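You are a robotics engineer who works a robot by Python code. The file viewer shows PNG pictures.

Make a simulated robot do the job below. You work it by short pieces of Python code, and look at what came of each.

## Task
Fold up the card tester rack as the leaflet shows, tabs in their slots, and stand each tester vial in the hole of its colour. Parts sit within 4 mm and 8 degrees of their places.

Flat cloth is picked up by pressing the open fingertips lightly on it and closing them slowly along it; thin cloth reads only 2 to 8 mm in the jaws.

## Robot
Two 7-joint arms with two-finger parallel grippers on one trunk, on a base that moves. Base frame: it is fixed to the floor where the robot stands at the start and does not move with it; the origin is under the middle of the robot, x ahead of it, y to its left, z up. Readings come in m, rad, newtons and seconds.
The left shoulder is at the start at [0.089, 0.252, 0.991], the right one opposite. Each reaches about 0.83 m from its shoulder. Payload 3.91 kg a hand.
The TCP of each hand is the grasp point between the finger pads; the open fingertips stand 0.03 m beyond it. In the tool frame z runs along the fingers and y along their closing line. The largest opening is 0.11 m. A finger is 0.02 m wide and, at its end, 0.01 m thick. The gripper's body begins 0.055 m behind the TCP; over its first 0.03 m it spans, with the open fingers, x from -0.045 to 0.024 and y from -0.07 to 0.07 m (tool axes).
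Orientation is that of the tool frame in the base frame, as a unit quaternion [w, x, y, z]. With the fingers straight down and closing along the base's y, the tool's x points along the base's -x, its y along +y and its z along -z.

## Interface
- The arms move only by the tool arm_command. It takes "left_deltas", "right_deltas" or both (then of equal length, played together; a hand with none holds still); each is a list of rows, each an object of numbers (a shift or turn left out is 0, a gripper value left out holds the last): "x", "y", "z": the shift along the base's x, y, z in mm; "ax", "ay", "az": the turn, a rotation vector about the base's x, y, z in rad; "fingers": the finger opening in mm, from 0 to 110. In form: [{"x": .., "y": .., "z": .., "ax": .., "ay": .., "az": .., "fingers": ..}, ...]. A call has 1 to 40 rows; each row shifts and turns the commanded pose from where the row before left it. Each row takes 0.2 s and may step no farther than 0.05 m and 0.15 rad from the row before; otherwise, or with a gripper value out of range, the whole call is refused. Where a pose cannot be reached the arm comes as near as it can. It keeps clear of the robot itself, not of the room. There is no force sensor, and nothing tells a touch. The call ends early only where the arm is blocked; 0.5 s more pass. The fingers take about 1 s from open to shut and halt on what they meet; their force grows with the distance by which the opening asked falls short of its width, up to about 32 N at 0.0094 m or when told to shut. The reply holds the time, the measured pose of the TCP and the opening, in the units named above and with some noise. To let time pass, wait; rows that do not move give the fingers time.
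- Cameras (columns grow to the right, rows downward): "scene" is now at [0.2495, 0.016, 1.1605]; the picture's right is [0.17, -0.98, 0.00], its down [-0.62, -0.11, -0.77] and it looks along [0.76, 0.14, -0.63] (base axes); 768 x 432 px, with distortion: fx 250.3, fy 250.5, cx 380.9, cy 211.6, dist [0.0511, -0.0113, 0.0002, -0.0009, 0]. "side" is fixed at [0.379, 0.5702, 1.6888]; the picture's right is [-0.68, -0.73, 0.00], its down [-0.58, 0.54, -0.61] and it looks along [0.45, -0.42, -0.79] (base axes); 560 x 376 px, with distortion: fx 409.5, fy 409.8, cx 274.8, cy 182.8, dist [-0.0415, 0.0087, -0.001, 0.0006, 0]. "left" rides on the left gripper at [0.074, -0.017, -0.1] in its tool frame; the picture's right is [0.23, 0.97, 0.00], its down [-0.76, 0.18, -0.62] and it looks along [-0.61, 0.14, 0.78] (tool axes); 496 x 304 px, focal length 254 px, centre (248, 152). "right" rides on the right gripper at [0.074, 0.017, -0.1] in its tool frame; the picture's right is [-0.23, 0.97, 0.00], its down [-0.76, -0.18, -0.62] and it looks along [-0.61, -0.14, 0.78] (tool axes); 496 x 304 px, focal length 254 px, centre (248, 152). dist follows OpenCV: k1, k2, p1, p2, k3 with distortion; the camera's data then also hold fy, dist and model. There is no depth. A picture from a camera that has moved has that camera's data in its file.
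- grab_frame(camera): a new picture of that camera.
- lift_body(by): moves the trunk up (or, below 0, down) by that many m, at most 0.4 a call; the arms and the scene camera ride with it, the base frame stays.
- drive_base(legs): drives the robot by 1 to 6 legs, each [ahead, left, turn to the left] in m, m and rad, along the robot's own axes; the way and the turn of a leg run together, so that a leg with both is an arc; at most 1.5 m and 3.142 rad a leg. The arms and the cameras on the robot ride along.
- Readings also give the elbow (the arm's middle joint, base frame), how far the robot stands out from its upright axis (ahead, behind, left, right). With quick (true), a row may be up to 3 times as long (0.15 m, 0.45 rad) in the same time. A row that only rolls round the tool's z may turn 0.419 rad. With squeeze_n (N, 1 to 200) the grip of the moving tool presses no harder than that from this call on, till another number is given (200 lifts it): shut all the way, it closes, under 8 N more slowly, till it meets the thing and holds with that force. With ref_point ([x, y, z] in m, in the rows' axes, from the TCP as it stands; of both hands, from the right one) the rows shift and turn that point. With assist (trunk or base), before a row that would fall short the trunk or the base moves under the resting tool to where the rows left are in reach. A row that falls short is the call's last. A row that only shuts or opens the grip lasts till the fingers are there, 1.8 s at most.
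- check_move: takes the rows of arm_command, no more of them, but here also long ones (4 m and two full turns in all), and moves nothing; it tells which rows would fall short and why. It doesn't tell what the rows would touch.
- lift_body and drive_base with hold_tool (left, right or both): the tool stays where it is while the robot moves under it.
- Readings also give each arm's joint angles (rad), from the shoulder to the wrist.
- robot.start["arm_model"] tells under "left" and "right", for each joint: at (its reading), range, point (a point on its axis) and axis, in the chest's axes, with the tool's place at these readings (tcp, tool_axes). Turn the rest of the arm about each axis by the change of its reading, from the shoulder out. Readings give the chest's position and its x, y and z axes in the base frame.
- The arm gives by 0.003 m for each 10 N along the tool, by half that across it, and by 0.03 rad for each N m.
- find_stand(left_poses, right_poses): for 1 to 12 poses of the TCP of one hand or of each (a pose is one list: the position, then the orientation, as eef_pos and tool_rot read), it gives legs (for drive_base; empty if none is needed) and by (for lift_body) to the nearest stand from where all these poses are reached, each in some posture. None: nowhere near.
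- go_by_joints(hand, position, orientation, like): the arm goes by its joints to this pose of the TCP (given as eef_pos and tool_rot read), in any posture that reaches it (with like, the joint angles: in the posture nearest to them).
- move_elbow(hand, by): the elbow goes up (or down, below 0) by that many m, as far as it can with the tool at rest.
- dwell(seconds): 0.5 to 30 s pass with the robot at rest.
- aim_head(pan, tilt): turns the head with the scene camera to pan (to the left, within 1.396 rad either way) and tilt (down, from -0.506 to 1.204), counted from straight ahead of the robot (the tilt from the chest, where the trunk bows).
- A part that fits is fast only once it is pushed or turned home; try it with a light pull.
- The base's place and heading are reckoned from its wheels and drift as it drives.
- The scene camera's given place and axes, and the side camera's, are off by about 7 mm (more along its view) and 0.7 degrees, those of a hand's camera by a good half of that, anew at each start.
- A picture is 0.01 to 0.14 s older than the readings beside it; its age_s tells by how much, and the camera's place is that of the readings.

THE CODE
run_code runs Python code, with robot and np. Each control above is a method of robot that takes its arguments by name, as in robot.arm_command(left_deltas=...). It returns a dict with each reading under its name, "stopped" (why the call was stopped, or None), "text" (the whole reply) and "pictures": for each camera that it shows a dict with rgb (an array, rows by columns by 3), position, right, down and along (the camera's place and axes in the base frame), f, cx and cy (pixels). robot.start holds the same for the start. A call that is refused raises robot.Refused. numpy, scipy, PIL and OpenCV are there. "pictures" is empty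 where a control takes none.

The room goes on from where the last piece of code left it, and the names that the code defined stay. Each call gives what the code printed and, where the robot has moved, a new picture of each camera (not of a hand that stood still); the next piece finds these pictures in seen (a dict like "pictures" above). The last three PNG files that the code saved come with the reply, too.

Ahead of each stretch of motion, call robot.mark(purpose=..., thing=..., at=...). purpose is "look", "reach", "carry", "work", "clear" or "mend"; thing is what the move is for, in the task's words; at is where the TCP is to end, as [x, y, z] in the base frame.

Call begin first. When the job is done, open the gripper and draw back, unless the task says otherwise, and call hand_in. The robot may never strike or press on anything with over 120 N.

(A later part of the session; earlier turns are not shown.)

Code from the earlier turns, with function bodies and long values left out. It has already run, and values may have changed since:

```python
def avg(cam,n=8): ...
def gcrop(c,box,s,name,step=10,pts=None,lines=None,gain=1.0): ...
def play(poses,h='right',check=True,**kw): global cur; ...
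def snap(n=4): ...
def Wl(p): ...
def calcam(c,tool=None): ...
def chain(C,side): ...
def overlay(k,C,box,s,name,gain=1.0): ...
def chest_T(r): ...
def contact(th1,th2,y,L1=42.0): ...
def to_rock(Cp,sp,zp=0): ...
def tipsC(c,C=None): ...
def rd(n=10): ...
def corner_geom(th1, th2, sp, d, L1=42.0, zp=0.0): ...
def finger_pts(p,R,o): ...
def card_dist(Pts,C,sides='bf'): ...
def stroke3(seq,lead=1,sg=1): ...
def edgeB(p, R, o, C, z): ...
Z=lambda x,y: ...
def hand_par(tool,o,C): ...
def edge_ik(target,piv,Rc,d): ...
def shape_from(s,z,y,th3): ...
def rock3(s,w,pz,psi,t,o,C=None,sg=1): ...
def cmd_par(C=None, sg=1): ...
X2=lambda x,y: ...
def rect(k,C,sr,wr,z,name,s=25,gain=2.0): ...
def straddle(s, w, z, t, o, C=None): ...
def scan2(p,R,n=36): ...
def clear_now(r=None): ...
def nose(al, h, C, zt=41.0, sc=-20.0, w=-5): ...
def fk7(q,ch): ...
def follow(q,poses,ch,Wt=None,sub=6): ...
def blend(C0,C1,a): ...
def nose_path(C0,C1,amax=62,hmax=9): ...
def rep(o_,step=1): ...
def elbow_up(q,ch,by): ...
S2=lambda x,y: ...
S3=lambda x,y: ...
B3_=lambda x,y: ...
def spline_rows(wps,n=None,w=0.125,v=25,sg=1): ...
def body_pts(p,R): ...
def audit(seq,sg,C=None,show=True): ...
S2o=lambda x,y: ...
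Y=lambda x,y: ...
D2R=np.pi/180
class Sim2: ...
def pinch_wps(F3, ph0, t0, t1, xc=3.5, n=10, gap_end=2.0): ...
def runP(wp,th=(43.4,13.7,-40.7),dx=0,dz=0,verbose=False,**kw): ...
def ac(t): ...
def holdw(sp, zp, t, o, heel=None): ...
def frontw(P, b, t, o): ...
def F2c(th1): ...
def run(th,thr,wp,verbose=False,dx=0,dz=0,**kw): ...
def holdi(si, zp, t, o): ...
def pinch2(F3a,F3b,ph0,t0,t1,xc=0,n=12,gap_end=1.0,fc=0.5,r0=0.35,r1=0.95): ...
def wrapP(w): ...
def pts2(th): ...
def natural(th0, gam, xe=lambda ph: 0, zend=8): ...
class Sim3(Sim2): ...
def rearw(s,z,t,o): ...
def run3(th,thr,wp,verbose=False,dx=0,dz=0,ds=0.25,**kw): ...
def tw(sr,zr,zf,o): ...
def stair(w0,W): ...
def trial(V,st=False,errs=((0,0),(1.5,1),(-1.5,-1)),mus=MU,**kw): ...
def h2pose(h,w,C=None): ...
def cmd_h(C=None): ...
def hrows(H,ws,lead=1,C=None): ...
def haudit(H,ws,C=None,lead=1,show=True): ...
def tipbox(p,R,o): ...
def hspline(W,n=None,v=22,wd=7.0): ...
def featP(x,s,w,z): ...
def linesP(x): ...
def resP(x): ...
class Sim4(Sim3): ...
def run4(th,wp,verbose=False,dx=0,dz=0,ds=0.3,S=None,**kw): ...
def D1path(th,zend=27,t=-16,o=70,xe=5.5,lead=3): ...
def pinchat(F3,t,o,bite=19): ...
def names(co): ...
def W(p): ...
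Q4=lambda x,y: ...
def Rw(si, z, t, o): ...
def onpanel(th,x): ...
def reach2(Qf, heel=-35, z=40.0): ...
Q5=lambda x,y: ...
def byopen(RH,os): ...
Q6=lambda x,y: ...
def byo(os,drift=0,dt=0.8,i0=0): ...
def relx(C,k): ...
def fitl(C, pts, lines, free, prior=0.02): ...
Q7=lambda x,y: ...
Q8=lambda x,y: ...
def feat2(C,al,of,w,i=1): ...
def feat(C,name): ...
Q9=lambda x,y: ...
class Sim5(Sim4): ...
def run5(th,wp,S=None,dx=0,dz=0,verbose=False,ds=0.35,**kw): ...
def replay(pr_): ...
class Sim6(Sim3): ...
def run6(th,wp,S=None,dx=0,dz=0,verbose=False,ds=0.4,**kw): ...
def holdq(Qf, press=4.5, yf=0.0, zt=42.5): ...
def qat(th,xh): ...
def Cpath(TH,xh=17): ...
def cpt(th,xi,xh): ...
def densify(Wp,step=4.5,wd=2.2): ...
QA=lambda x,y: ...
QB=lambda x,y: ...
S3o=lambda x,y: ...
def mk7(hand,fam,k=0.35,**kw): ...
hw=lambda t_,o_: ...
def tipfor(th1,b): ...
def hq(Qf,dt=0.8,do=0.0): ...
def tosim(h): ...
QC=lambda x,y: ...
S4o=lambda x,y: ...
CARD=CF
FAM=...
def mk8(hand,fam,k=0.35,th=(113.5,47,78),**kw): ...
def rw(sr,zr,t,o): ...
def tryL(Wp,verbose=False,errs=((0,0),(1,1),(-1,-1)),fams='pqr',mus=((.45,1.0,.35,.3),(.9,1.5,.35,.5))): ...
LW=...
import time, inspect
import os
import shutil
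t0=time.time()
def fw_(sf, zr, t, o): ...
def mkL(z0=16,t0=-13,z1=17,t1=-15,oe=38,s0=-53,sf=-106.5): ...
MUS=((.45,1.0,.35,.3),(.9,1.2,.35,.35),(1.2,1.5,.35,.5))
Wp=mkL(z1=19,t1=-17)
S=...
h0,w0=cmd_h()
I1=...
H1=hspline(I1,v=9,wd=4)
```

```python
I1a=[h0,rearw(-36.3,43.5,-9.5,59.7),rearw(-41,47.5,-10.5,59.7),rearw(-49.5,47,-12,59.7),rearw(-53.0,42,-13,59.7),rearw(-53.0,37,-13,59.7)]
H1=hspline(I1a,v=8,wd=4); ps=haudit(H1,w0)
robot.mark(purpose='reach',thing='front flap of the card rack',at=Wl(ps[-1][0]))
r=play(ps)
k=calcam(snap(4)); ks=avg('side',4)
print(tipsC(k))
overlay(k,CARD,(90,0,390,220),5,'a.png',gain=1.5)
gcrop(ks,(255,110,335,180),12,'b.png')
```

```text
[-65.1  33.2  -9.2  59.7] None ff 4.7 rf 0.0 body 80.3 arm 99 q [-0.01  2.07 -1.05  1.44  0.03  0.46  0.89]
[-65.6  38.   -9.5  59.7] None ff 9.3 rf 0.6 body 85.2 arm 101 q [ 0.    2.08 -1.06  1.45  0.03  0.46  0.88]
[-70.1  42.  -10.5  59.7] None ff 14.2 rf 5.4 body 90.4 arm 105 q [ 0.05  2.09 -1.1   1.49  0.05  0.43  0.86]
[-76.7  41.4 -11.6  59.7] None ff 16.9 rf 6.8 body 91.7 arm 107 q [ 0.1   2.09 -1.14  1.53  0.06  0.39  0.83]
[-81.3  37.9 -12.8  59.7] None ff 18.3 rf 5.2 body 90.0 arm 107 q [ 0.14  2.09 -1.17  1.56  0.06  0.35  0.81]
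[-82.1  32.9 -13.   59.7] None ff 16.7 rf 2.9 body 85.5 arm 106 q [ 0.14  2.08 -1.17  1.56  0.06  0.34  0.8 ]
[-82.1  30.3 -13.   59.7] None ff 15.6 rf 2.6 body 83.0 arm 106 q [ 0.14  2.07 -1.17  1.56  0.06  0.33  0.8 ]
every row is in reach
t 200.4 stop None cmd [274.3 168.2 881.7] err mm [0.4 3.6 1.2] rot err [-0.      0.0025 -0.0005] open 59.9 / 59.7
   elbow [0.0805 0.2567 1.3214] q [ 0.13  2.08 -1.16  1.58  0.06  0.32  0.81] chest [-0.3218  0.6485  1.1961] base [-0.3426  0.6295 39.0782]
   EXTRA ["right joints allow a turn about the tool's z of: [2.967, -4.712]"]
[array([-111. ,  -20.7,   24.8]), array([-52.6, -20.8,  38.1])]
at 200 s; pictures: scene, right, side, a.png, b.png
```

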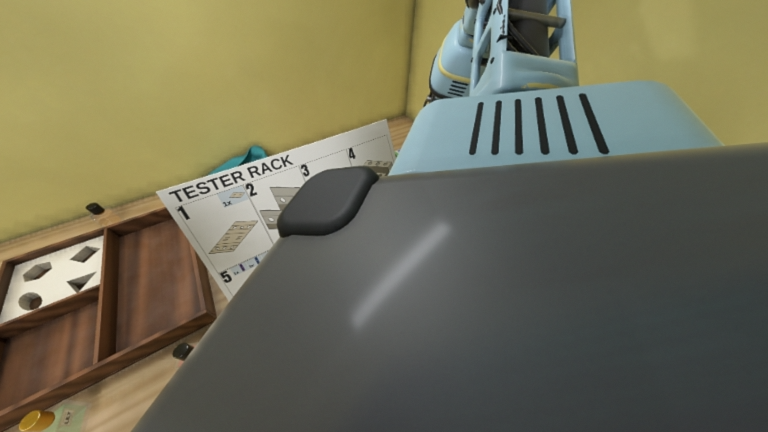

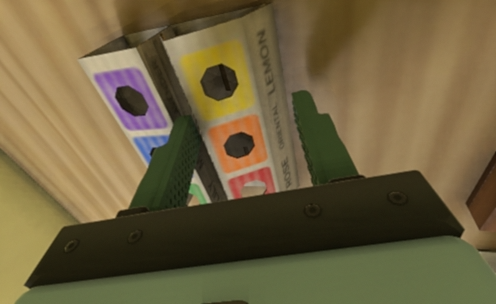

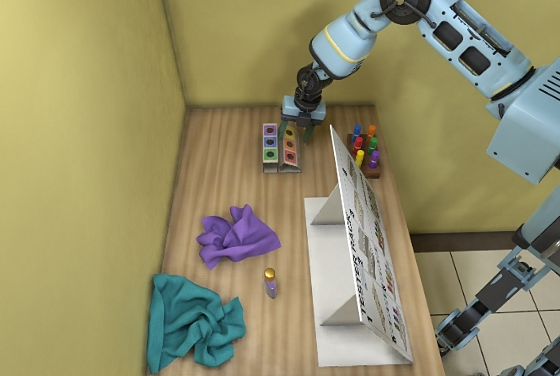

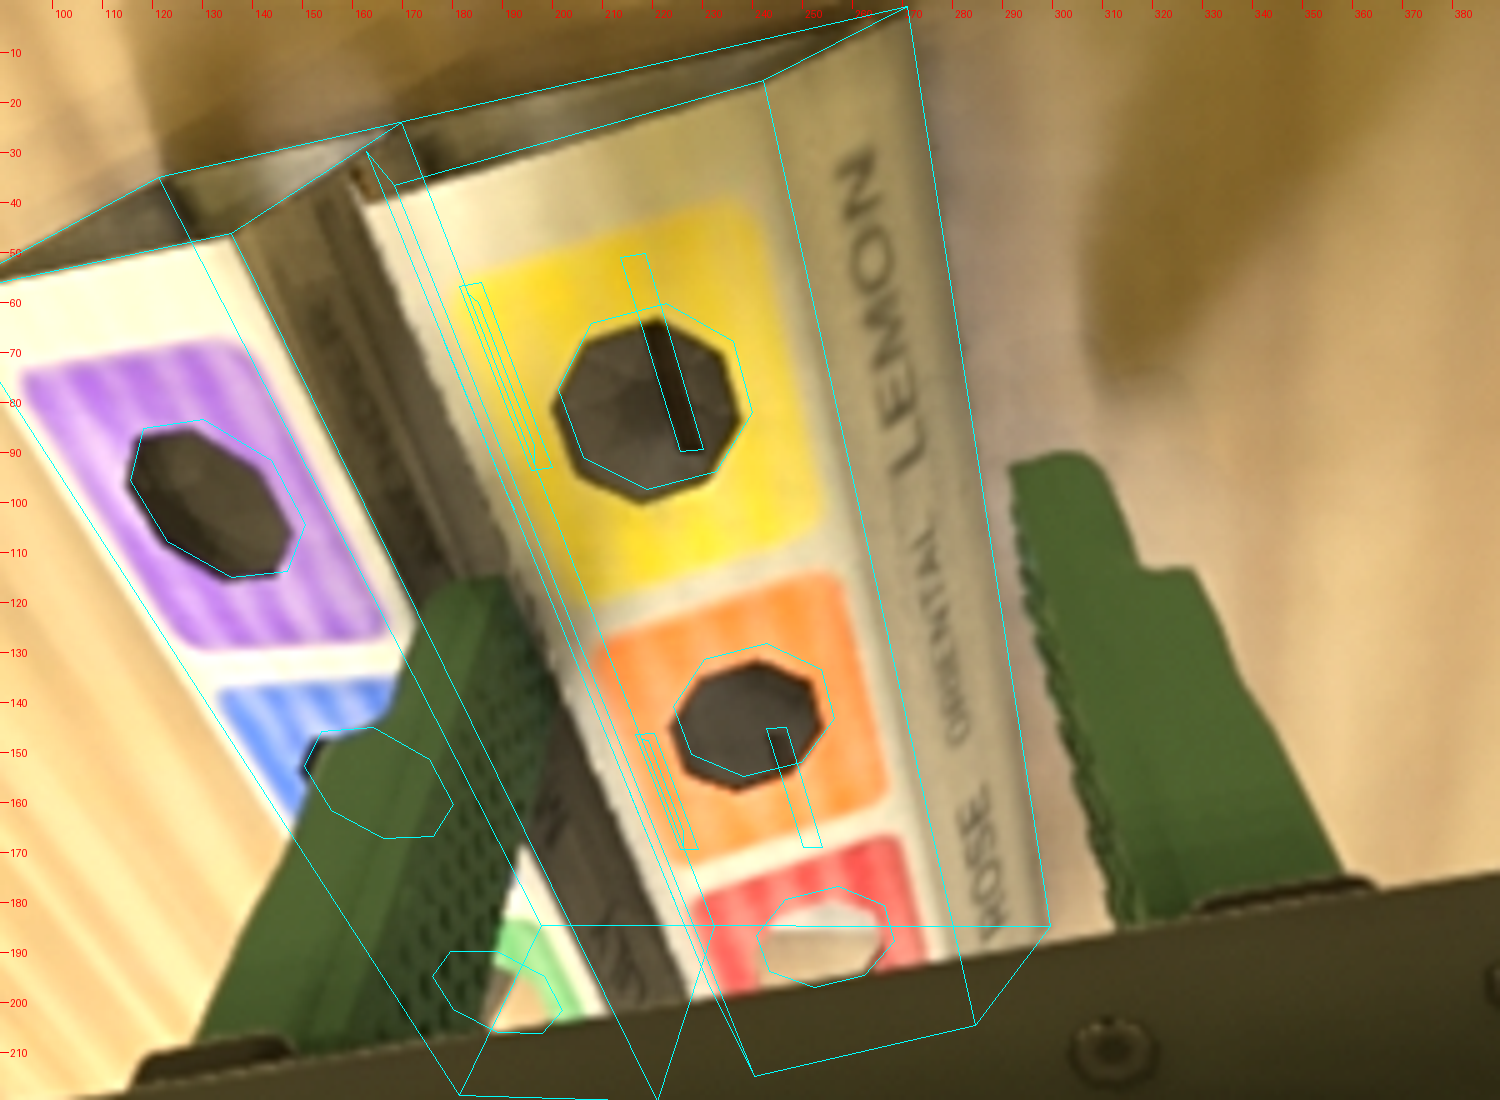

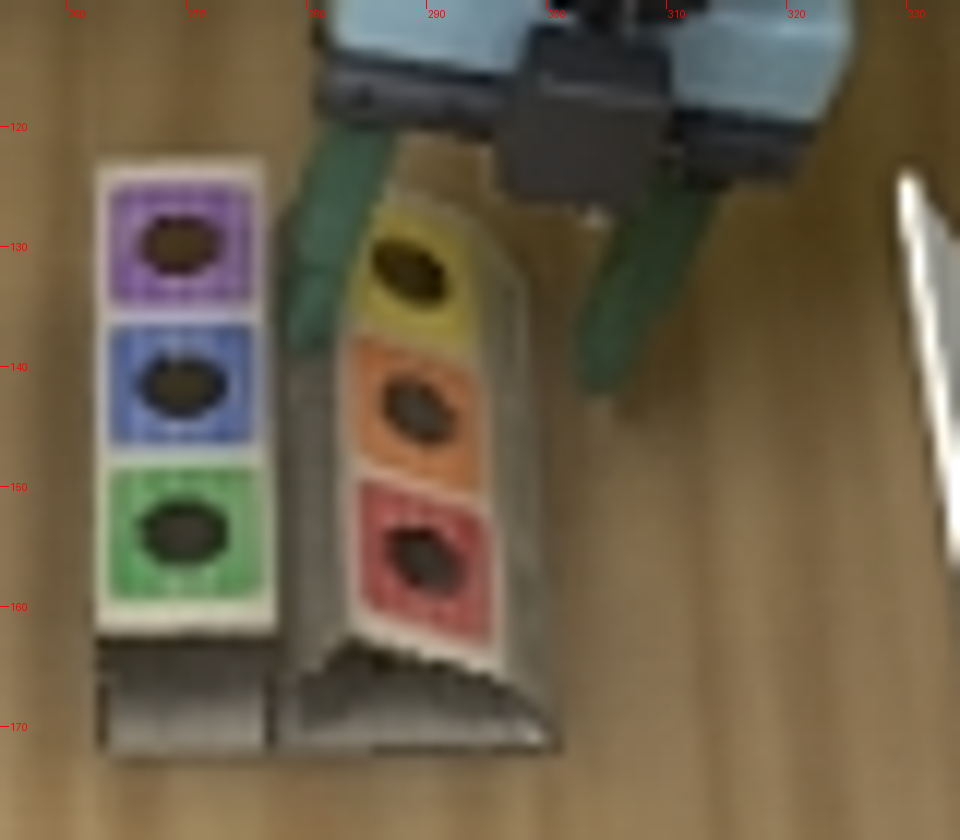

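```python
h0,w0=cmd_h()
I2=[h0,rearw(-51.8,33,-13,59.7),rearw(-52.2,26,-13,59.7),rearw(-53.1,21,-13,59.7),rearw(-53.3,15.7,-13,59.7)]
H2=hspline(I2,v=5,wd=4); ps=haudit(H2,w0)
r=play(ps)
k=calcam(snap(4)); ks=avg('side',4)
print(tipsC(k))
C1=dict(CARD); C1['f']=[114,60,83]
overlay(k,C1,(90,0,390,220),5,'a.png',gain=1.5)
gcrop(ks,(255,110,335,180),12,'b.png')
```

```text
[-81.4  28.8 -13.   59.7] None ff 14.3 rf 2.2 body 81.4 arm 106 q [ 0.14  2.07 -1.17  1.56  0.06  0.33  0.81]
[-80.9  25.7 -13.   59.7] None ff 12.5 rf 0.9 body 78.2 arm 105 q [ 0.13  2.06 -1.16  1.55  0.06  0.33  0.81]
[-81.1  21.7 -13.   59.7] None ff 10.9 rf 0.0 body 74.3 arm 104 q [ 0.13  2.05 -1.16  1.55  0.05  0.32  0.81]
[-81.5  17.7 -13.   59.7] None ff 9.5 rf 0.0 body 70.6 arm 103 q [ 0.13  2.04 -1.16  1.54  0.05  0.32  0.81]
[-82.2  13.8 -13.   59.7] None ff 8.4 rf 0.0 body 66.9 arm 102 q [ 0.12  2.03 -1.15  1.54  0.05  0.31  0.81]
[-82.4  10.6 -13.   59.7] None ff 7.1 rf 0.0 body 63.8 arm 102 q [ 0.12  2.03 -1.15  1.54  0.05  0.31  0.81]
[-82.4   9.  -13.   59.7] None ff 6.5 rf 0.0 body 62.3 arm 101 q [ 0.12  2.02 -1.15  1.54  0.05  0.3   0.81]
every row is in reach
t 202.0 stop None cmd [274.  168.2 860.4] err mm [-0.   3.8  3.3] rot err [-0.0053 -0.0061 -0.0018] open 60.3 / 59.7
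   elbow [0.0818 0.2513 1.3051] q [ 0.12  2.03 -1.14  1.56  0.05  0.29  0.81] chest [-0.3224  0.6494  1.1961] base [-0.3427  0.6296 39.0782]
   EXTRA ["right joints allow a turn about the tool's z of: [2.967, -4.712]"]
[array([-111.6,  -20.7,    5.4]), array([-52.9, -20.7,  19.3])]
at 202 s; pictures: scene, right, side, a.png, b.png
```

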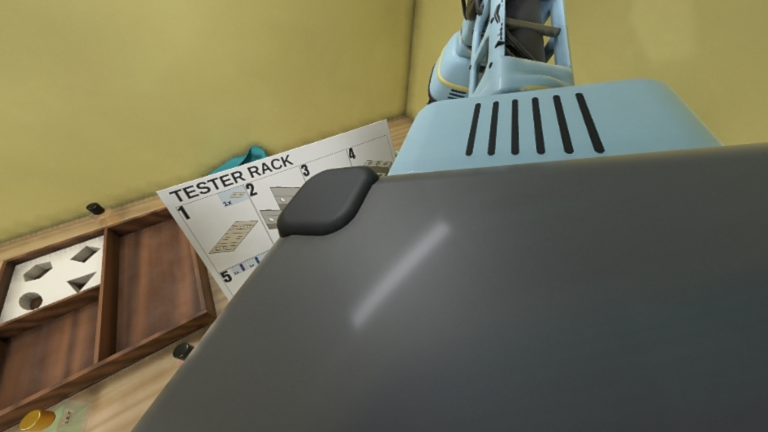

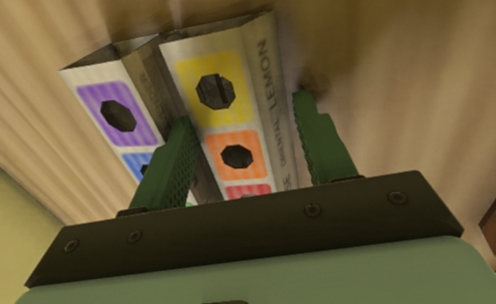

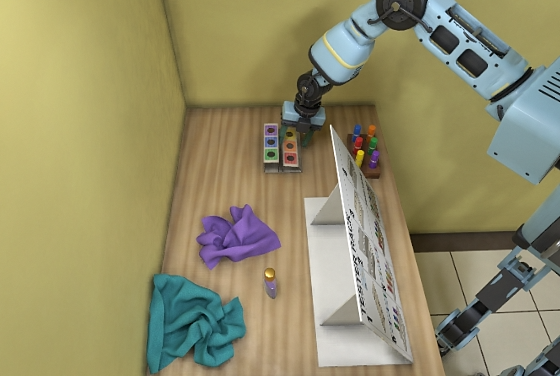

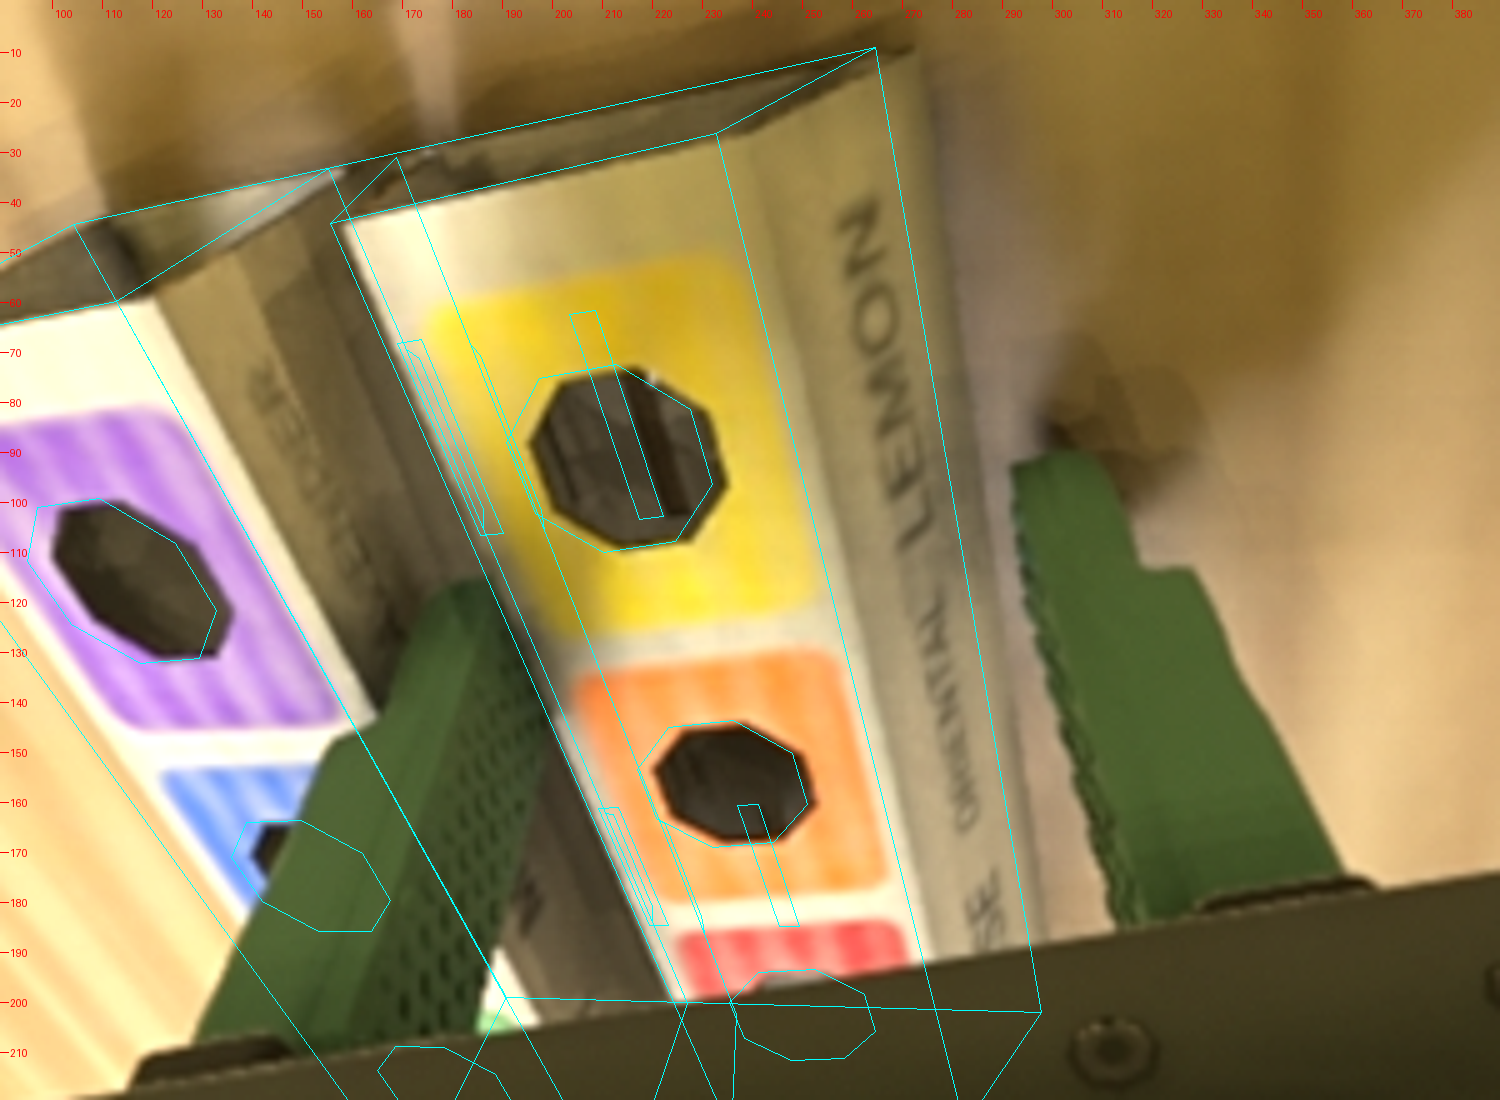

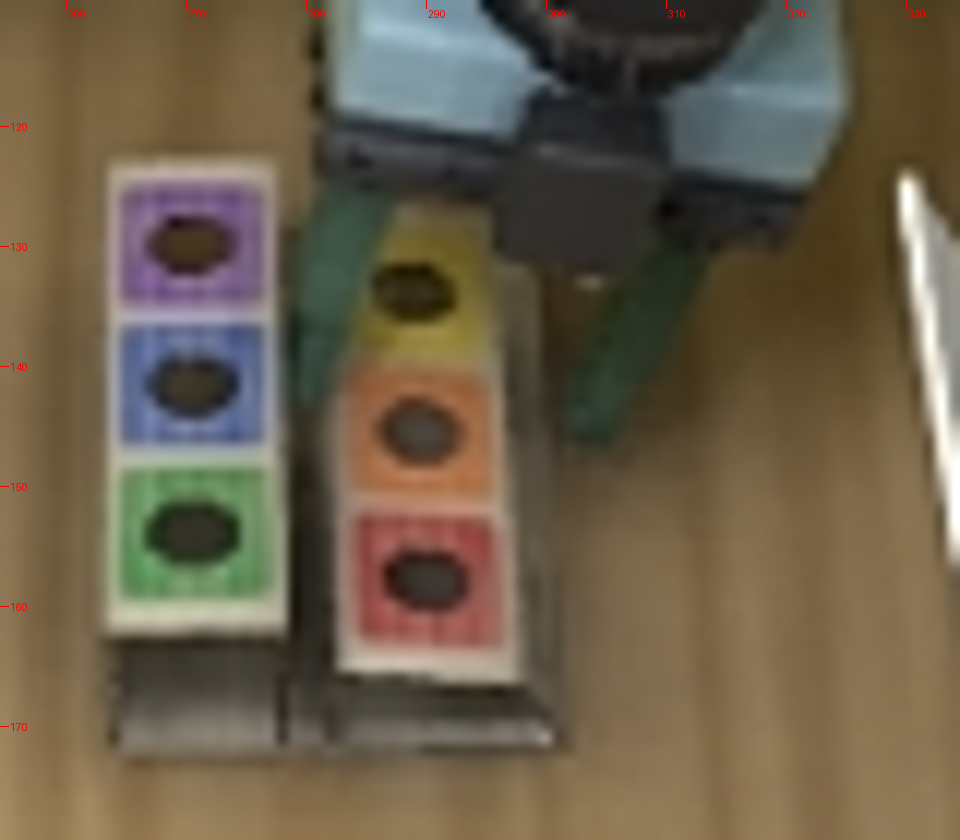

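```python
cv=lambda x,y,b=(90,0),s=5:(b[0]+x/s-.5,b[1]+y/s-.5)
gcrop(k,(140,0,290,70),10,'a.png',gain=2.5)
gcrop(ks,(260,145,310,178),24,'b.png',gain=1.6)
```

```text
at 202 s; pictures: a.png, b.png
```

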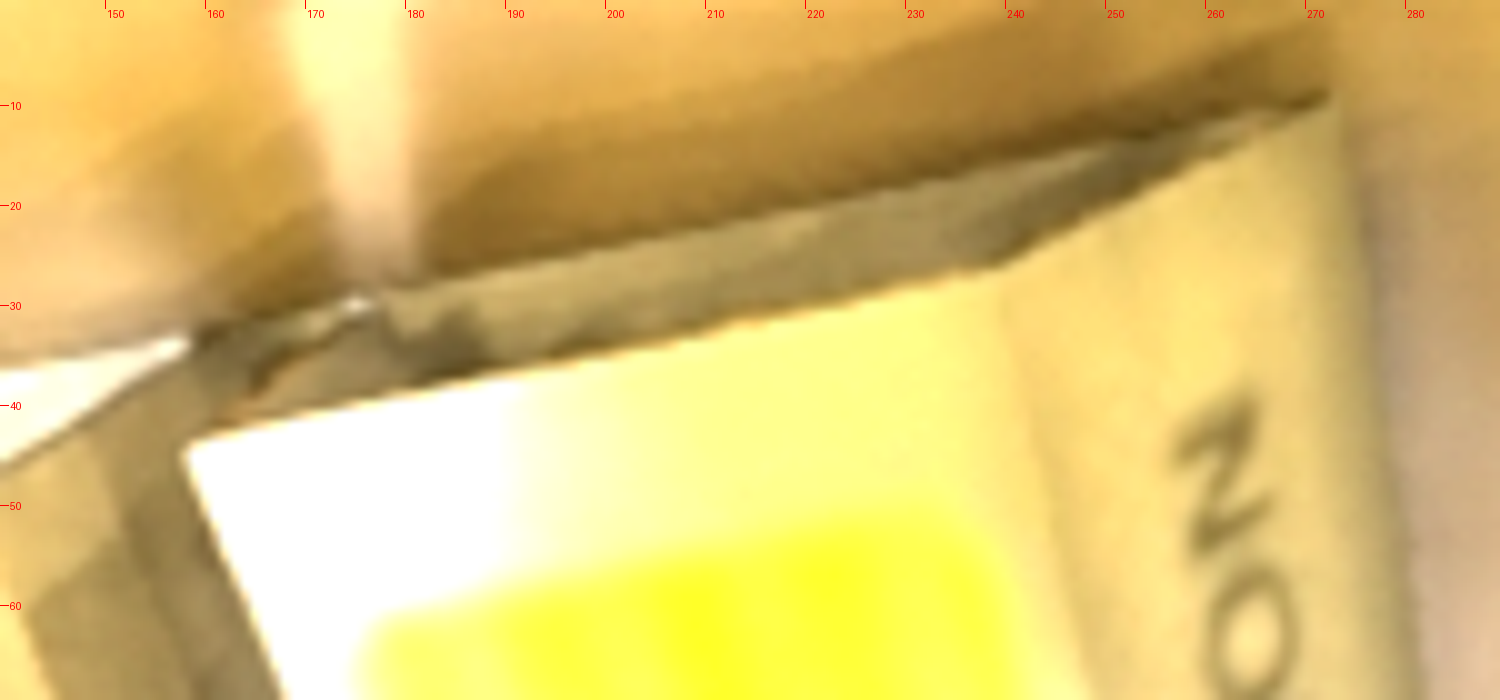

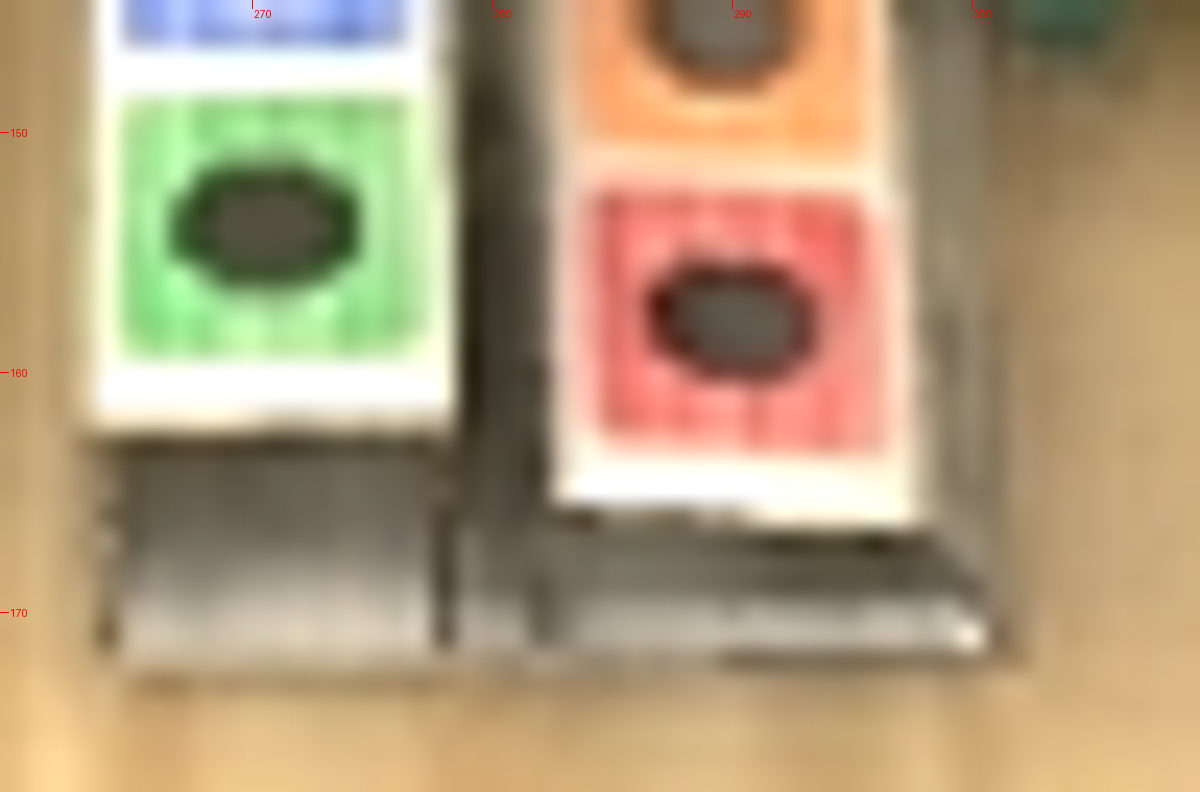

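```python
pts=[(k,('b','hole',-45.8),cv(143,580)),(k,('x',20,0.9,-45.8,1),cv(628,459)),(k,('x',20,0.9,0,1),cv(735,783)),
     (k,('x',39.6,0.9,-74.7,1),(157.9,44.5)),(k,('x',0,0.9,-74.7,1),(239.5,26)),(k,('x',0,0.9,-74.7,0),(272.5,9.3)),(k,('x',25.7,0,-74.7,2),(176.5,30.5))]
C2=fitl(C1,pts,[],['u','v','yaw','f0','f1','f2'])
print(np.round(chain(C2,'f')[0],1), tipsC(k,C2))
overlay(k,C2,(90,0,390,220),5,'a.png',gain=1.5)
```

```text
fit {'u': 360.3, 'v': 192.4, 'yaw': -0.3, 'f0': 116.2, 'f1': 57.4, 'f2': 88.0} res [-0.1  0.2  0.2  1.3  0.2  1.6  0.7 -0.5 -1.2  0.4  0.5 -0.8 -0.3 -1.3]
[[-104.4    0. ]
 [ -93.1   23. ]
 [ -54.3   27.4]
 [ -50.5    2. ]] [array([-108.6,  -21.2,    5.4]), array([-50. , -20.7,  19.3])]
at 202 s; pictures: a.png
```

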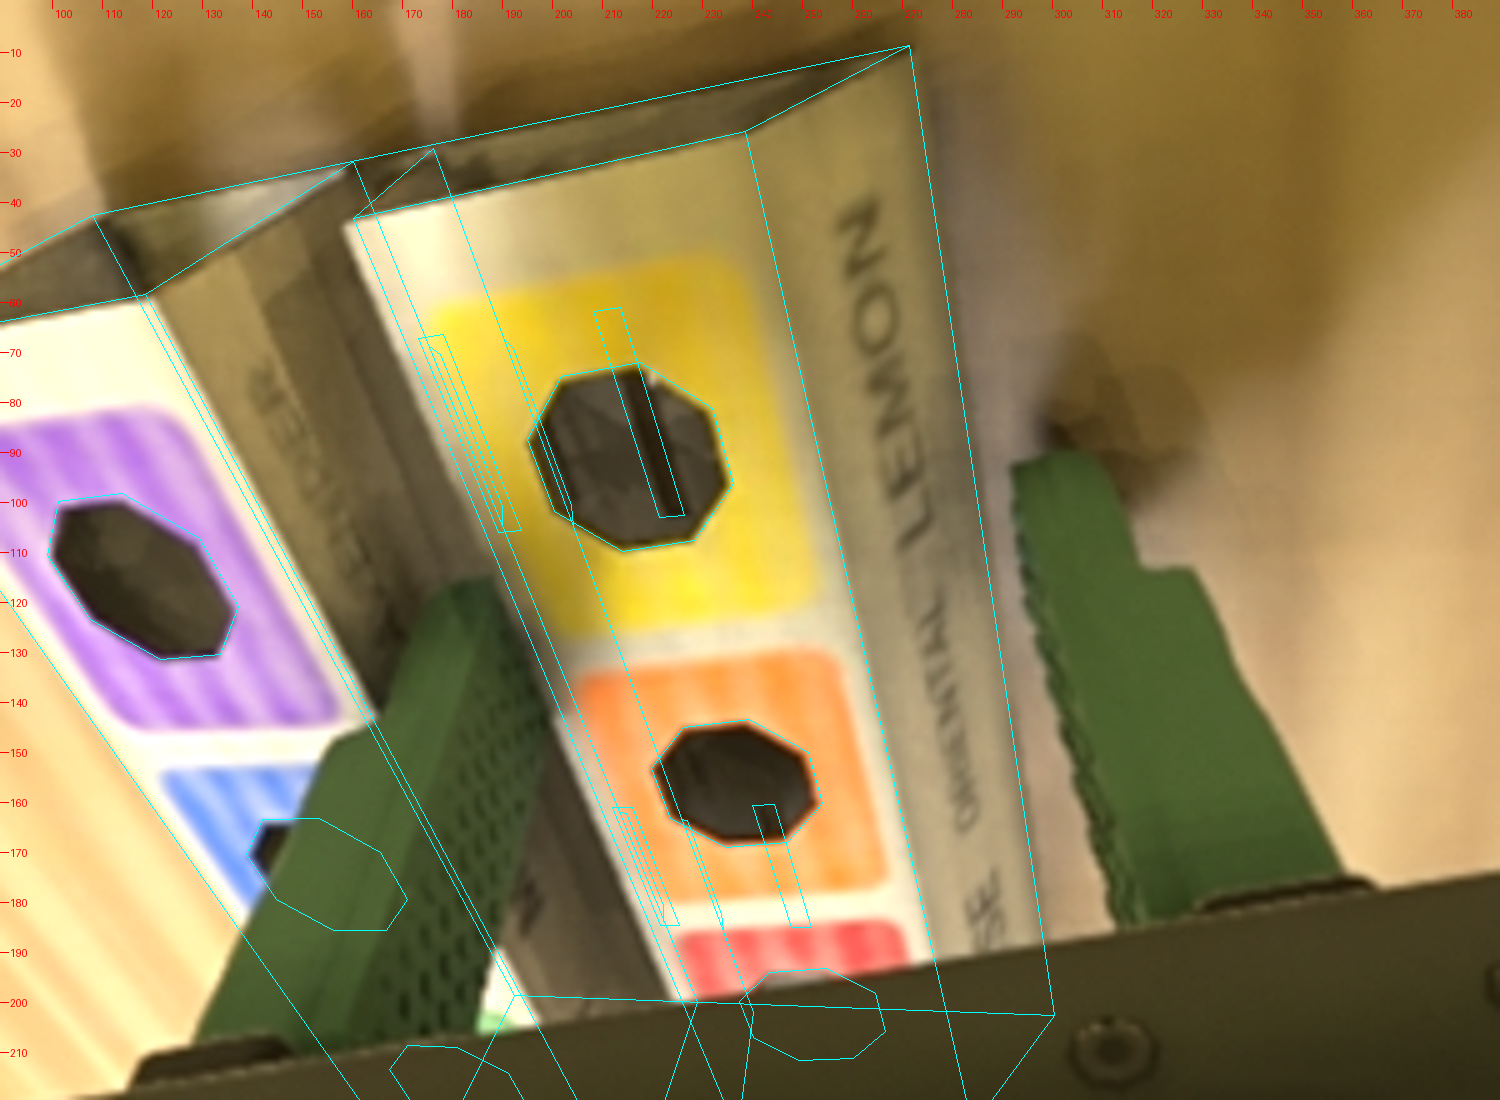

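```python
import copy
def prep(fam,mt,mp,mc,th=(116,46.5,76),ex=0.8):
    Wp=[rearw(-52.6,38,-13,59.7),rearw(-51.4,34.2,-13,59.7),rearw(-51.8,27.2,-13,59.7),rearw(-52.7,22.2,-13,59.7),rearw(-52.9,17,-13,59.7)]
    S=mk8(Wp[0],fam,th=th,mt=mt,mp=mp,mtab=.35,mc=mc,sq=32); S.thr[0]=113*D2R
    for h in Wp: S.go(h,ds=0.25)
    return S
SC=[(f,mt,mp,mc) for f in 'pqr' for mt,mp,mc in((.45,1.0,.3),(.9,1.2,.35),(1.2,1.5,.5))]
SS=[prep(*s) for s in SC]
for s,S in zip(SC,SS): print(s,S.st(),'defl',np.round(S.x[6:8]-S.cmd[:2],1),S.con())
def rear_of(h): a,c=ac(h[2]); return np.array(h[:2])+c*h[3]/2
def evalc(Wp,marks,SSl=None,draw=None):
    for i,(s,S0) in enumerate(zip(SC,SSl or SS)):
        S=copy.deepcopy(S0); S.log=[]; out=[]
        for j,h in enumerate(Wp):
            S.go(h,ds=0.25)
            if j in marks: out.append('%s %s b%.0f dz%.1f F%.0f'%(np.round(S.x[3:6]/D2R).astype(int),np.round(S.tabpos(),1),S.x[2]/D2R,S.x[1],S.Fmax))
        print(s,' | '.join(out))
        if draw==i: S.draw('a.png',cols=4,sc=2.4,box=(-135,-8,10,80))
def closeP(t1,z0,z1,t2=0,z2=11,oe=38,sf=-106.5,o2=38):
    Wp=[rearw(-53.2,z0,(t1-13)/2,57),rearw(-53.6,z0,t1,53.5)]
    for o_ in (50,47,44,41,oe):
        f=(53.5-o_)/(53.5-oe); Wp.append(fw_(sf,z0+(z1-z0)*f,t1,o_))
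    for f in (1/3,2/3,1): Wp.append(fw_(sf+1.5*f,z1+(z2-z1)*f,t1+(t2-t1)*f,o2))
    return Wp
for a in ((-16,19,20,0,8),(-12,19,18.5,0,9.5),(-9,19,18,0,11),(-6,19,18,0,13.5)):
    print(a); evalc(closeP(*a),(6,9))
```

```text
('p', 0.45, 1.0, 0.3) ds  -2.7 dz -0.1 b -0.0 th [116  47  94] o 59.8 tab [-48.8   7.5] defl [-0.3  1.9] b0-table:2.4 b1-table:4.4 t0-Rs3:1.5 t0-Rs4:1.5 a3-Rpad:2.4 Rp1-L3:0.3 Rp4-tw:1.5 Rp4-tt:1.5
('p', 0.9, 1.2, 0.35) ds  -2.4 dz -0.1 b -0.0 th [116  58  83] o 59.9 tab [-47.3   0.4] defl [-0.2  1.7] b0-table:2.3 b1-table:3.9 t0-Rs3:1.1 t0-Rs4:1.1 a3-Rpad:1.8 Rp1-L3:0.3 Rp4-tw:1.1 Rp4-tt:1.1
('p', 1.2, 1.5, 0.5) ds  -2.3 dz -0.1 b -0.0 th [116  59  80] o 60.1 tab [-46.3   0.1] defl [-0.1  2. ] b0-table:3.2 b1-table:3.8 t0-Rs3:0.7 t0-Rs4:0.7 Rp1-L3:1.8 Rp4-tw:0.7 Rp4-tt:0.7 Ti-sl1:1.7
('q', 0.45, 1.0, 0.3) ds  -2.7 dz -0.1 b -0.0 th [116  53  88] o 59.9 tab [-47.9   3.9] defl [-0.3  2. ] b0-table:2.4 b1-table:4.5 t0-Rs3:1.5 t0-Rs4:1.5 a3-Rpad:2.4 Rp1-L3:0.3 Rp4-tw:1.5 Rp4-tt:1.5
('q', 0.9, 1.2, 0.35) ds  -2.3 dz -0.1 b -0.0 th [116  58  83] o 59.9 tab [-47.2   0.1] defl [-0.2  1.7] b0-table:2.3 b1-table:3.8 t0-Rs3:1.0 t0-Rs4:1.0 a3-Rpad:1.5 Rp1-L3:0.6 Rp4-tw:1.0 Rp4-tt:1.0 Ti-sl1:0.4
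('q', 1.2, 1.5, 0.5) ds  -2.3 dz -0.1 b -0.0 th [116  59  80] o 60.1 tab [-46.1   0.1] defl [-0.1  2. ] b0-table:3.3 b1-table:3.8 t0-Rs3:0.8 t0-Rs4:0.8 Rp1-L3:1.7 Rp4-tw:0.8 Rp4-tt:0.8 Ti-sl1:1.7
('r', 0.45, 1.0, 0.3) ds  -2.4 dz -0.1 b -0.0 th [116  48  94] o 60.0 tab [-48.8   7.3] defl [-0.1  1.8] b0-table:2.7 b1-table:3.8 t0-Rs3:1.4 t0-Rs4:1.4 a3-Rpad:3.8 Rp4-tw:1.4 Rp4-tt:1.4
('r', 0.9, 1.2, 0.35) ds  -2.2 dz -0.1 b -0.0 th [116  59  82] o 60.0 tab [-47.1   0.1] defl [-0.1  1.7] b0-table:2.8 b1-table:3.4 t0-Rs3:0.6 t0-Rs4:0.6 a3-Rpad:0.5 Rp1-L3:1.8 Rp4-tw:0.6 Rp4-tt:0.6 Ti-sl1:2.4
('r', 1.2, 1.5, 0.5) ds  -2.2 dz -0.1 b -0.0 th [116  59  82] o 60.0 tab [-47.2   0.1] defl [-0.1  1.7] b0-table:3.0 b1-table:3.3 t0-Rs3:0.5 t0-Rs4:0.5 a3-Rpad:0.9 Rp1-L3:1.2 Rp4-tw:0.5 Rp4-tt:0.5 Ti-sl1:2.8
(-16, 19, 20, 0, 8)
('p', 0.45, 1.0, 0.3) [89 91 89] [-64.6  -2. ] b14 dz1.4 F19 | [89 91 90] [-64.7  -2.1] b-1 dz0.9 F19
('p', 0.9, 1.2, 0.35) [ 72 108  63] [-59.7   0.2] b-3 dz5.5 F20 | [86 92 80] [-60.5  -0.3] b-4 dz6.5 F29
('p', 1.2, 1.5, 0.5) [ 72 109  58] [-58.3   0.2] b-3 dz5.4 F20 | [ 72 115  47] [-56.4  -2.5] b-7 dz12.7 F48
('q', 0.45, 1.0, 0.3) [83 97 83] [-64.1  -2. ] b8 dz2.0 F19 | [88 92 89] [-64.9  -2.1] b-1 dz1.7 F19
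('q', 0.9, 1.2, 0.35) [ 76 103  68] [-60.2   0.1] b-3 dz5.3 F20 | [86 92 80] [-60.6  -0.3] b-4 dz6.3 F25
('q', 1.2, 1.5, 0.5) [ 73 108  59] [-58.1   0.2] b-3 dz5.3 F20 | [ 74 113  48] [-56.3  -2.5] b-7 dz12.4 F47
('r', 0.45, 1.0, 0.3) [88 92 89] [-64.8  -2. ] b14 dz1.5 F17 | [89 91 90] [-64.9  -2.1] b-1 dz1.0 F17
('r', 0.9, 1.2, 0.35) [ 71 109  61] [-59.4   0.2] b-3 dz5.6 F18 | [86 93 77] [-59.6  -0.4] b-4 dz7.0 F30
('r', 1.2, 1.5, 0.5) [ 71 110  58] [-58.5   0.2] b-3 dz5.5 F20 | [ 72 115  47] [-56.6  -2.5] b-7 dz12.8 F48
(-12, 19, 18.5, 0, 9.5)
('p', 0.45, 1.0, 0.3) [92 88 93] [-64.6  -2. ] b13 dz0.1 F19 | [92 88 93] [-64.8  -2. ] b1 dz-0.1 F19
('p', 0.9, 1.2, 0.35) [81 97 76] [-60.7  -0. ] b-1 dz2.3 F20 | [88 90 82] [-60.7  -0.3] b-2 dz3.6 F23
('p', 1.2, 1.5, 0.5) [ 78 103  62] [-57.2   0.2] b-1 dz2.1 F20 | [ 79 107  55] [-56.   -2.4] b-4 dz7.3 F43
('q', 0.45, 1.0, 0.3) [87 93 87] [-64.1  -2. ] b8 dz0.2 F19 | [89 91 90] [-64.9  -2.1] b-0 dz0.6 F19
('q', 0.9, 1.2, 0.35) [84 95 75] [-59.5  -0. ] b-1 dz2.1 F20 | [88 90 80] [-59.6  -0.3] b-2 dz3.9 F24
('q', 1.2, 1.5, 0.5) [81 99 66] [-57.1   0.1] b-1 dz1.8 F20 | [ 81 104  58] [-56.   -2.4] b-4 dz6.8 F44
('r', 0.45, 1.0, 0.3) [91 89 92] [-64.8  -2. ] b12 dz0.6 F17 | [91 89 92] [-64.9  -2. ] b0 dz-0.0 F17
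('r', 0.9, 1.2, 0.35) [ 77 103  65] [-58.6   0.1] b-1 dz2.6 F18 | [86 94 74] [-58.7  -0.4] b-3 dz4.9 F32
('r', 1.2, 1.5, 0.5) [ 77 104  62] [-57.4   0.2] b-1 dz2.6 F20 | [ 78 107  55] [-56.3  -2.4] b-5 dz7.8 F43
(-9, 19, 18, 0, 11)
('p', 0.45, 1.0, 0.3) [100  76  98] [-62.1   0. ] b12 dz-0.3 F19 | [98 81 97] [-64.  -2.] b6 dz-0.3 F19
('p', 0.9, 1.2, 0.35) [85 95 85] [-64.1  -2. ] b3 dz-0.1 F20 | [89 91 89] [-64.3  -2.2] b-0 dz0.6 F20
('p', 1.2, 1.5, 0.5) [89 89 83] [-60.7  -0. ] b0 dz-0.1 F20 | [91 87 85] [-60.7  -0.3] b-1 dz1.0 F20
('q', 0.45, 1.0, 0.3) [100  76  93] [-59.8  -0. ] b7 dz-0.3 F22 | [99 77 94] [-60.4  -0.2] b-0 dz-0.1 F22
('q', 0.9, 1.2, 0.35) [90 88 85] [-60.9   0. ] b0 dz-0.1 F20 | [91 87 86] [-61.   -0.1] b-0 dz0.6 F20
('q', 1.2, 1.5, 0.5) [92 85 85] [-59.7  -0. ] b0 dz-0.1 F21 | [93 85 86] [-59.8  -0.3] b-1 dz0.8 F21
('r', 0.45, 1.0, 0.3) [100  81 189] [-88.1  28.5] b19 dz-0.4 F17 | [100  82 190] [-88.3  28.6] b10 dz-0.3 F17
('r', 0.9, 1.2, 0.35) [84 96 85] [-64.6  -2. ] b2 dz-0.1 F18 | [88 92 89] [-64.8  -2.2] b-0 dz0.6 F18
('r', 1.2, 1.5, 0.5) [86 92 81] [-61.   0.] b0 dz-0.0 F20 | [90 87 85] [-60.9  -0.1] b-1 dz1.3 F20
(-6, 19, 18, 0, 13.5)
('p', 0.45, 1.0, 0.3) [116  44 172] [-80.6  22.7] b3 dz-0.3 F19 | [115  47 185] [-83.4  28.5] b0 dz-0.2 F20
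('p', 0.9, 1.2, 0.35) [107  68  94] [-56.7  -0. ] b2 dz-0.2 F22 | [107  68  94] [-56.8  -0.2] b-0 dz-0.1 F22
('p', 1.2, 1.5, 0.5) [107  68  93] [-56.1  -0. ] b1 dz-0.2 F23 | [108  68  93] [-56.2  -0.3] b-0 dz-0.0 F23
('q', 0.45, 1.0, 0.3) [116  48 168] [-79.7  20.2] b1 dz-0.2 F24 | [113  53 176] [-82.7  23.8] b0 dz-0.2 F24
('q', 0.9, 1.2, 0.35) [108  67  94] [-56.  -0.] b2 dz-0.2 F22 | [108  67  94] [-56.1  -0.2] b-0 dz-0.0 F22
('q', 1.2, 1.5, 0.5) [110  65  94] [-54.9  -0. ] b1 dz-0.2 F22 | [109  67  92] [-55.   -0.2] b-1 dz0.7 F22
('r', 0.45, 1.0, 0.3) [114  49 209] [-83.8  39.9] b5 dz-0.3 F17 | [113  50 209] [-83.8  39.8] b0 dz-0.2 F17
('r', 0.9, 1.2, 0.35) [104  72  93] [-57.9  -0. ] b2 dz-0.2 F23 | [104  72  93] [-58.   -0.2] b-0 dz-0.0 F23
('r', 1.2, 1.5, 0.5) [104  72  92] [-57.6  -0. ] b2 dz-0.2 F23 | [104  72  93] [-57.8  -0.3] b-0 dz0.0 F23
at 202 s; pictures: none, as the robot has not moved
```

```python
SC=[(f,mt,mp,mc) for f in 'pqr' for mt,mp,mc in((.7,1.0,.3),(1.0,1.2,.35),(1.4,1.5,.5))]
SS=[prep(*s) for s in SC]
for S in SS:
    for c in range(len(S.pi)):
        if S.P[S.pi[c]][4] in('s0','s1'): S.rr[c]-=0.25
for a in ((-11,19,20.5,0,13,35,-106.5,36),(-9.5,19,20,0,13,35,-106.5,36),(-8,19,20,0,14,35,-106.5,36)):
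    print(a); evalc(closeP(*a),(5,6,9))
```

```text
(-11, 19, 20.5, 0, 13, 35, -106.5, 36)
('p', 0.7, 1.0, 0.3) [98 79 90] [-59.4  -0. ] b7 dz-0.1 F19 | [89 91 90] [-64.9  -2. ] b9 dz1.7 F19 | [89 91 90] [-64.9  -2.1] b-1 dz2.2 F19
('p', 1.0, 1.2, 0.35) [90 88 80] [-59.   0.] b-1 dz1.6 F20 | [ 79 101  81] [-64.9  -1.9] b-0 dz3.6 F20 | [85 95 87] [-65.   -2.3] b-3 dz5.3 F20
('p', 1.4, 1.5, 0.5) [91 87 80] [-58.4   0. ] b-1 dz1.6 F20 | [ 78 102  80] [-64.9  -1.9] b-0 dz3.7 F20 | [85 95 86] [-65.   -2.4] b-3 dz6.0 F20
('q', 0.7, 1.0, 0.3) [101  76  89] [-57.4  -0. ] b5 dz-0.1 F19 | [87 93 88] [-64.9  -2. ] b6 dz1.7 F20 | [87 93 89] [-64.9  -2.2] b-2 dz3.2 F20
('q', 1.0, 1.2, 0.35) [93 84 81] [-57.7   0. ] b-0 dz1.3 F20 | [ 79 101  81] [-64.8  -2. ] b-0 dz3.5 F20 | [85 95 87] [-65.   -2.3] b-3 dz5.3 F20
('q', 1.4, 1.5, 0.5) [94 84 81] [-57.1   0. ] b-1 dz1.3 F20 | [ 79 101  81] [-64.9  -1.9] b-0 dz3.6 F21 | [85 95 86] [-65.   -2.4] b-3 dz5.9 F21
('r', 0.7, 1.0, 0.3) [87 90 82] [-60.6   0. ] b-0 dz1.2 F17 | [ 80 100  82] [-64.9  -2. ] b1 dz3.0 F17 | [86 94 87] [-65.   -2.2] b-2 dz4.3 F17
('r', 1.0, 1.2, 0.35) [87 91 79] [-59.8   0. ] b-1 dz2.4 F18 | [ 78 102  80] [-64.9  -1.9] b-0 dz4.1 F18 | [85 95 87] [-65.   -2.3] b-3 dz5.8 F18
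('r', 1.4, 1.5, 0.5) [87 91 79] [-59.5   0.1] b-1 dz2.3 F20 | [ 78 102  80] [-64.9  -1.9] b-1 dz4.2 F20 | [85 96 86] [-65.   -2.4] b-4 dz6.4 F20
(-9.5, 19, 20, 0, 13, 35, -106.5, 36)
('p', 0.7, 1.0, 0.3) [105  71  93] [-57.3  -0. ] b7 dz-0.2 F19 | [91 89 92] [-64.9  -2. ] b9 dz0.8 F20 | [91 89 92] [-64.9  -2. ] b-0 dz0.3 F20
('p', 1.0, 1.2, 0.35) [95 82 84] [-58.1   0. ] b0 dz0.2 F20 | [83 97 84] [-64.9  -2. ] b2 dz1.9 F20 | [87 94 88] [-65.   -2.3] b-2 dz3.4 F20
('p', 1.4, 1.5, 0.5) [96 81 84] [-57.6   0. ] b0 dz0.2 F20 | [83 97 84] [-64.8  -2. ] b1 dz1.9 F20 | [86 94 87] [-64.9  -2.4] b-2 dz4.1 F20
('q', 0.7, 1.0, 0.3) [109  66  92] [-54.9  -0. ] b5 dz-0.1 F19 | [89 91 90] [-64.9  -2. ] b7 dz0.7 F21 | [90 90 91] [-64.9  -2.2] b-1 dz1.4 F21
('q', 1.0, 1.2, 0.35) [100  77  86] [-56.3   0. ] b1 dz-0.0 F20 | [84 96 85] [-64.6  -2. ] b2 dz1.7 F20 | [87 93 88] [-64.8  -2.3] b-2 dz3.4 F20
('q', 1.4, 1.5, 0.5) [101  76  85] [-55.6   0. ] b1 dz-0.0 F20 | [83 97 84] [-64.7  -2. ] b1 dz1.8 F20 | [86 94 87] [-64.9  -2.4] b-2 dz4.0 F20
('r', 0.7, 1.0, 0.3) [91 87 84] [-60.2   0. ] b0 dz0.5 F17 | [83 97 84] [-64.9  -2. ] b2 dz2.0 F17 | [87 93 88] [-65.   -2.2] b-2 dz2.9 F17
('r', 1.0, 1.2, 0.35) [90 87 84] [-60.1   0. ] b0 dz0.7 F18 | [82 98 84] [-64.9  -2. ] b1 dz2.2 F18 | [87 94 88] [-65.   -2.3] b-2 dz3.6 F18
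('r', 1.4, 1.5, 0.5) [91 87 83] [-59.6   0. ] b0 dz0.7 F20 | [82 98 84] [-64.9  -2. ] b1 dz2.3 F20 | [86 94 87] [-65.   -2.4] b-3 dz4.3 F20
(-8, 19, 20, 0, 14, 35, -106.5, 36)
('p', 0.7, 1.0, 0.3) [109  66  96] [-56.7   0. ] b7 dz-0.2 F19 | [94 86 95] [-64.9  -2. ] b10 dz0.1 F21 | [93 86 94] [-64.9  -2. ] b2 dz-0.1 F21
('p', 1.0, 1.2, 0.35) [105  71  89] [-55.3  -0. ] b1 dz-0.1 F20 | [86 94 88] [-64.9  -2. ] b3 dz0.9 F20 | [88 93 89] [-64.9  -2.3] b-1 dz2.5 F20
('p', 1.4, 1.5, 0.5) [107  69  89] [-54.6  -0. ] b1 dz-0.1 F20 | [86 94 87] [-64.8  -2. ] b3 dz0.9 F20 | [87 93 88] [-64.9  -2.4] b-2 dz3.2 F20
('q', 0.7, 1.0, 0.3) [114  55  97] [-52.5   3.2] b1 dz-0.1 F19 | [93 87 94] [-64.7  -2. ] b8 dz-0.2 F24 | [93 87 93] [-64.7  -2. ] b0 dz-0.1 F24
('q', 1.0, 1.2, 0.35) [112  63  91] [-52.9  -0. ] b1 dz-0.0 F20 | [88 92 88] [-64.6  -2. ] b3 dz0.7 F22 | [88 92 89] [-64.6  -2.3] b-1 dz2.4 F22
('q', 1.4, 1.5, 0.5) [112  63  91] [-52.6  -0. ] b1 dz-0.0 F20 | [87 93 88] [-64.7  -2. ] b3 dz0.8 F23 | [87 93 88] [-64.7  -2.4] b-2 dz3.1 F23
('r', 0.7, 1.0, 0.3) [96 81 87] [-59.   0.] b1 dz-0.0 F17 | [86 94 87] [-64.9  -2. ] b3 dz1.3 F17 | [87 93 89] [-65.   -2.2] b-1 dz2.3 F17
('r', 1.0, 1.2, 0.35) [97 80 87] [-58.7   0. ] b1 dz-0.0 F18 | [86 94 87] [-64.9  -2. ] b3 dz1.2 F18 | [87 93 88] [-64.9  -2.3] b-2 dz2.8 F18
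('r', 1.4, 1.5, 0.5) [98 79 87] [-58.2   0. ] b1 dz-0.0 F20 | [86 94 87] [-64.9  -2. ] b3 dz1.2 F20 | [87 93 88] [-64.9  -2.4] b-2 dz3.5 F20
at 202 s; pictures: none, as the robot has not moved
```

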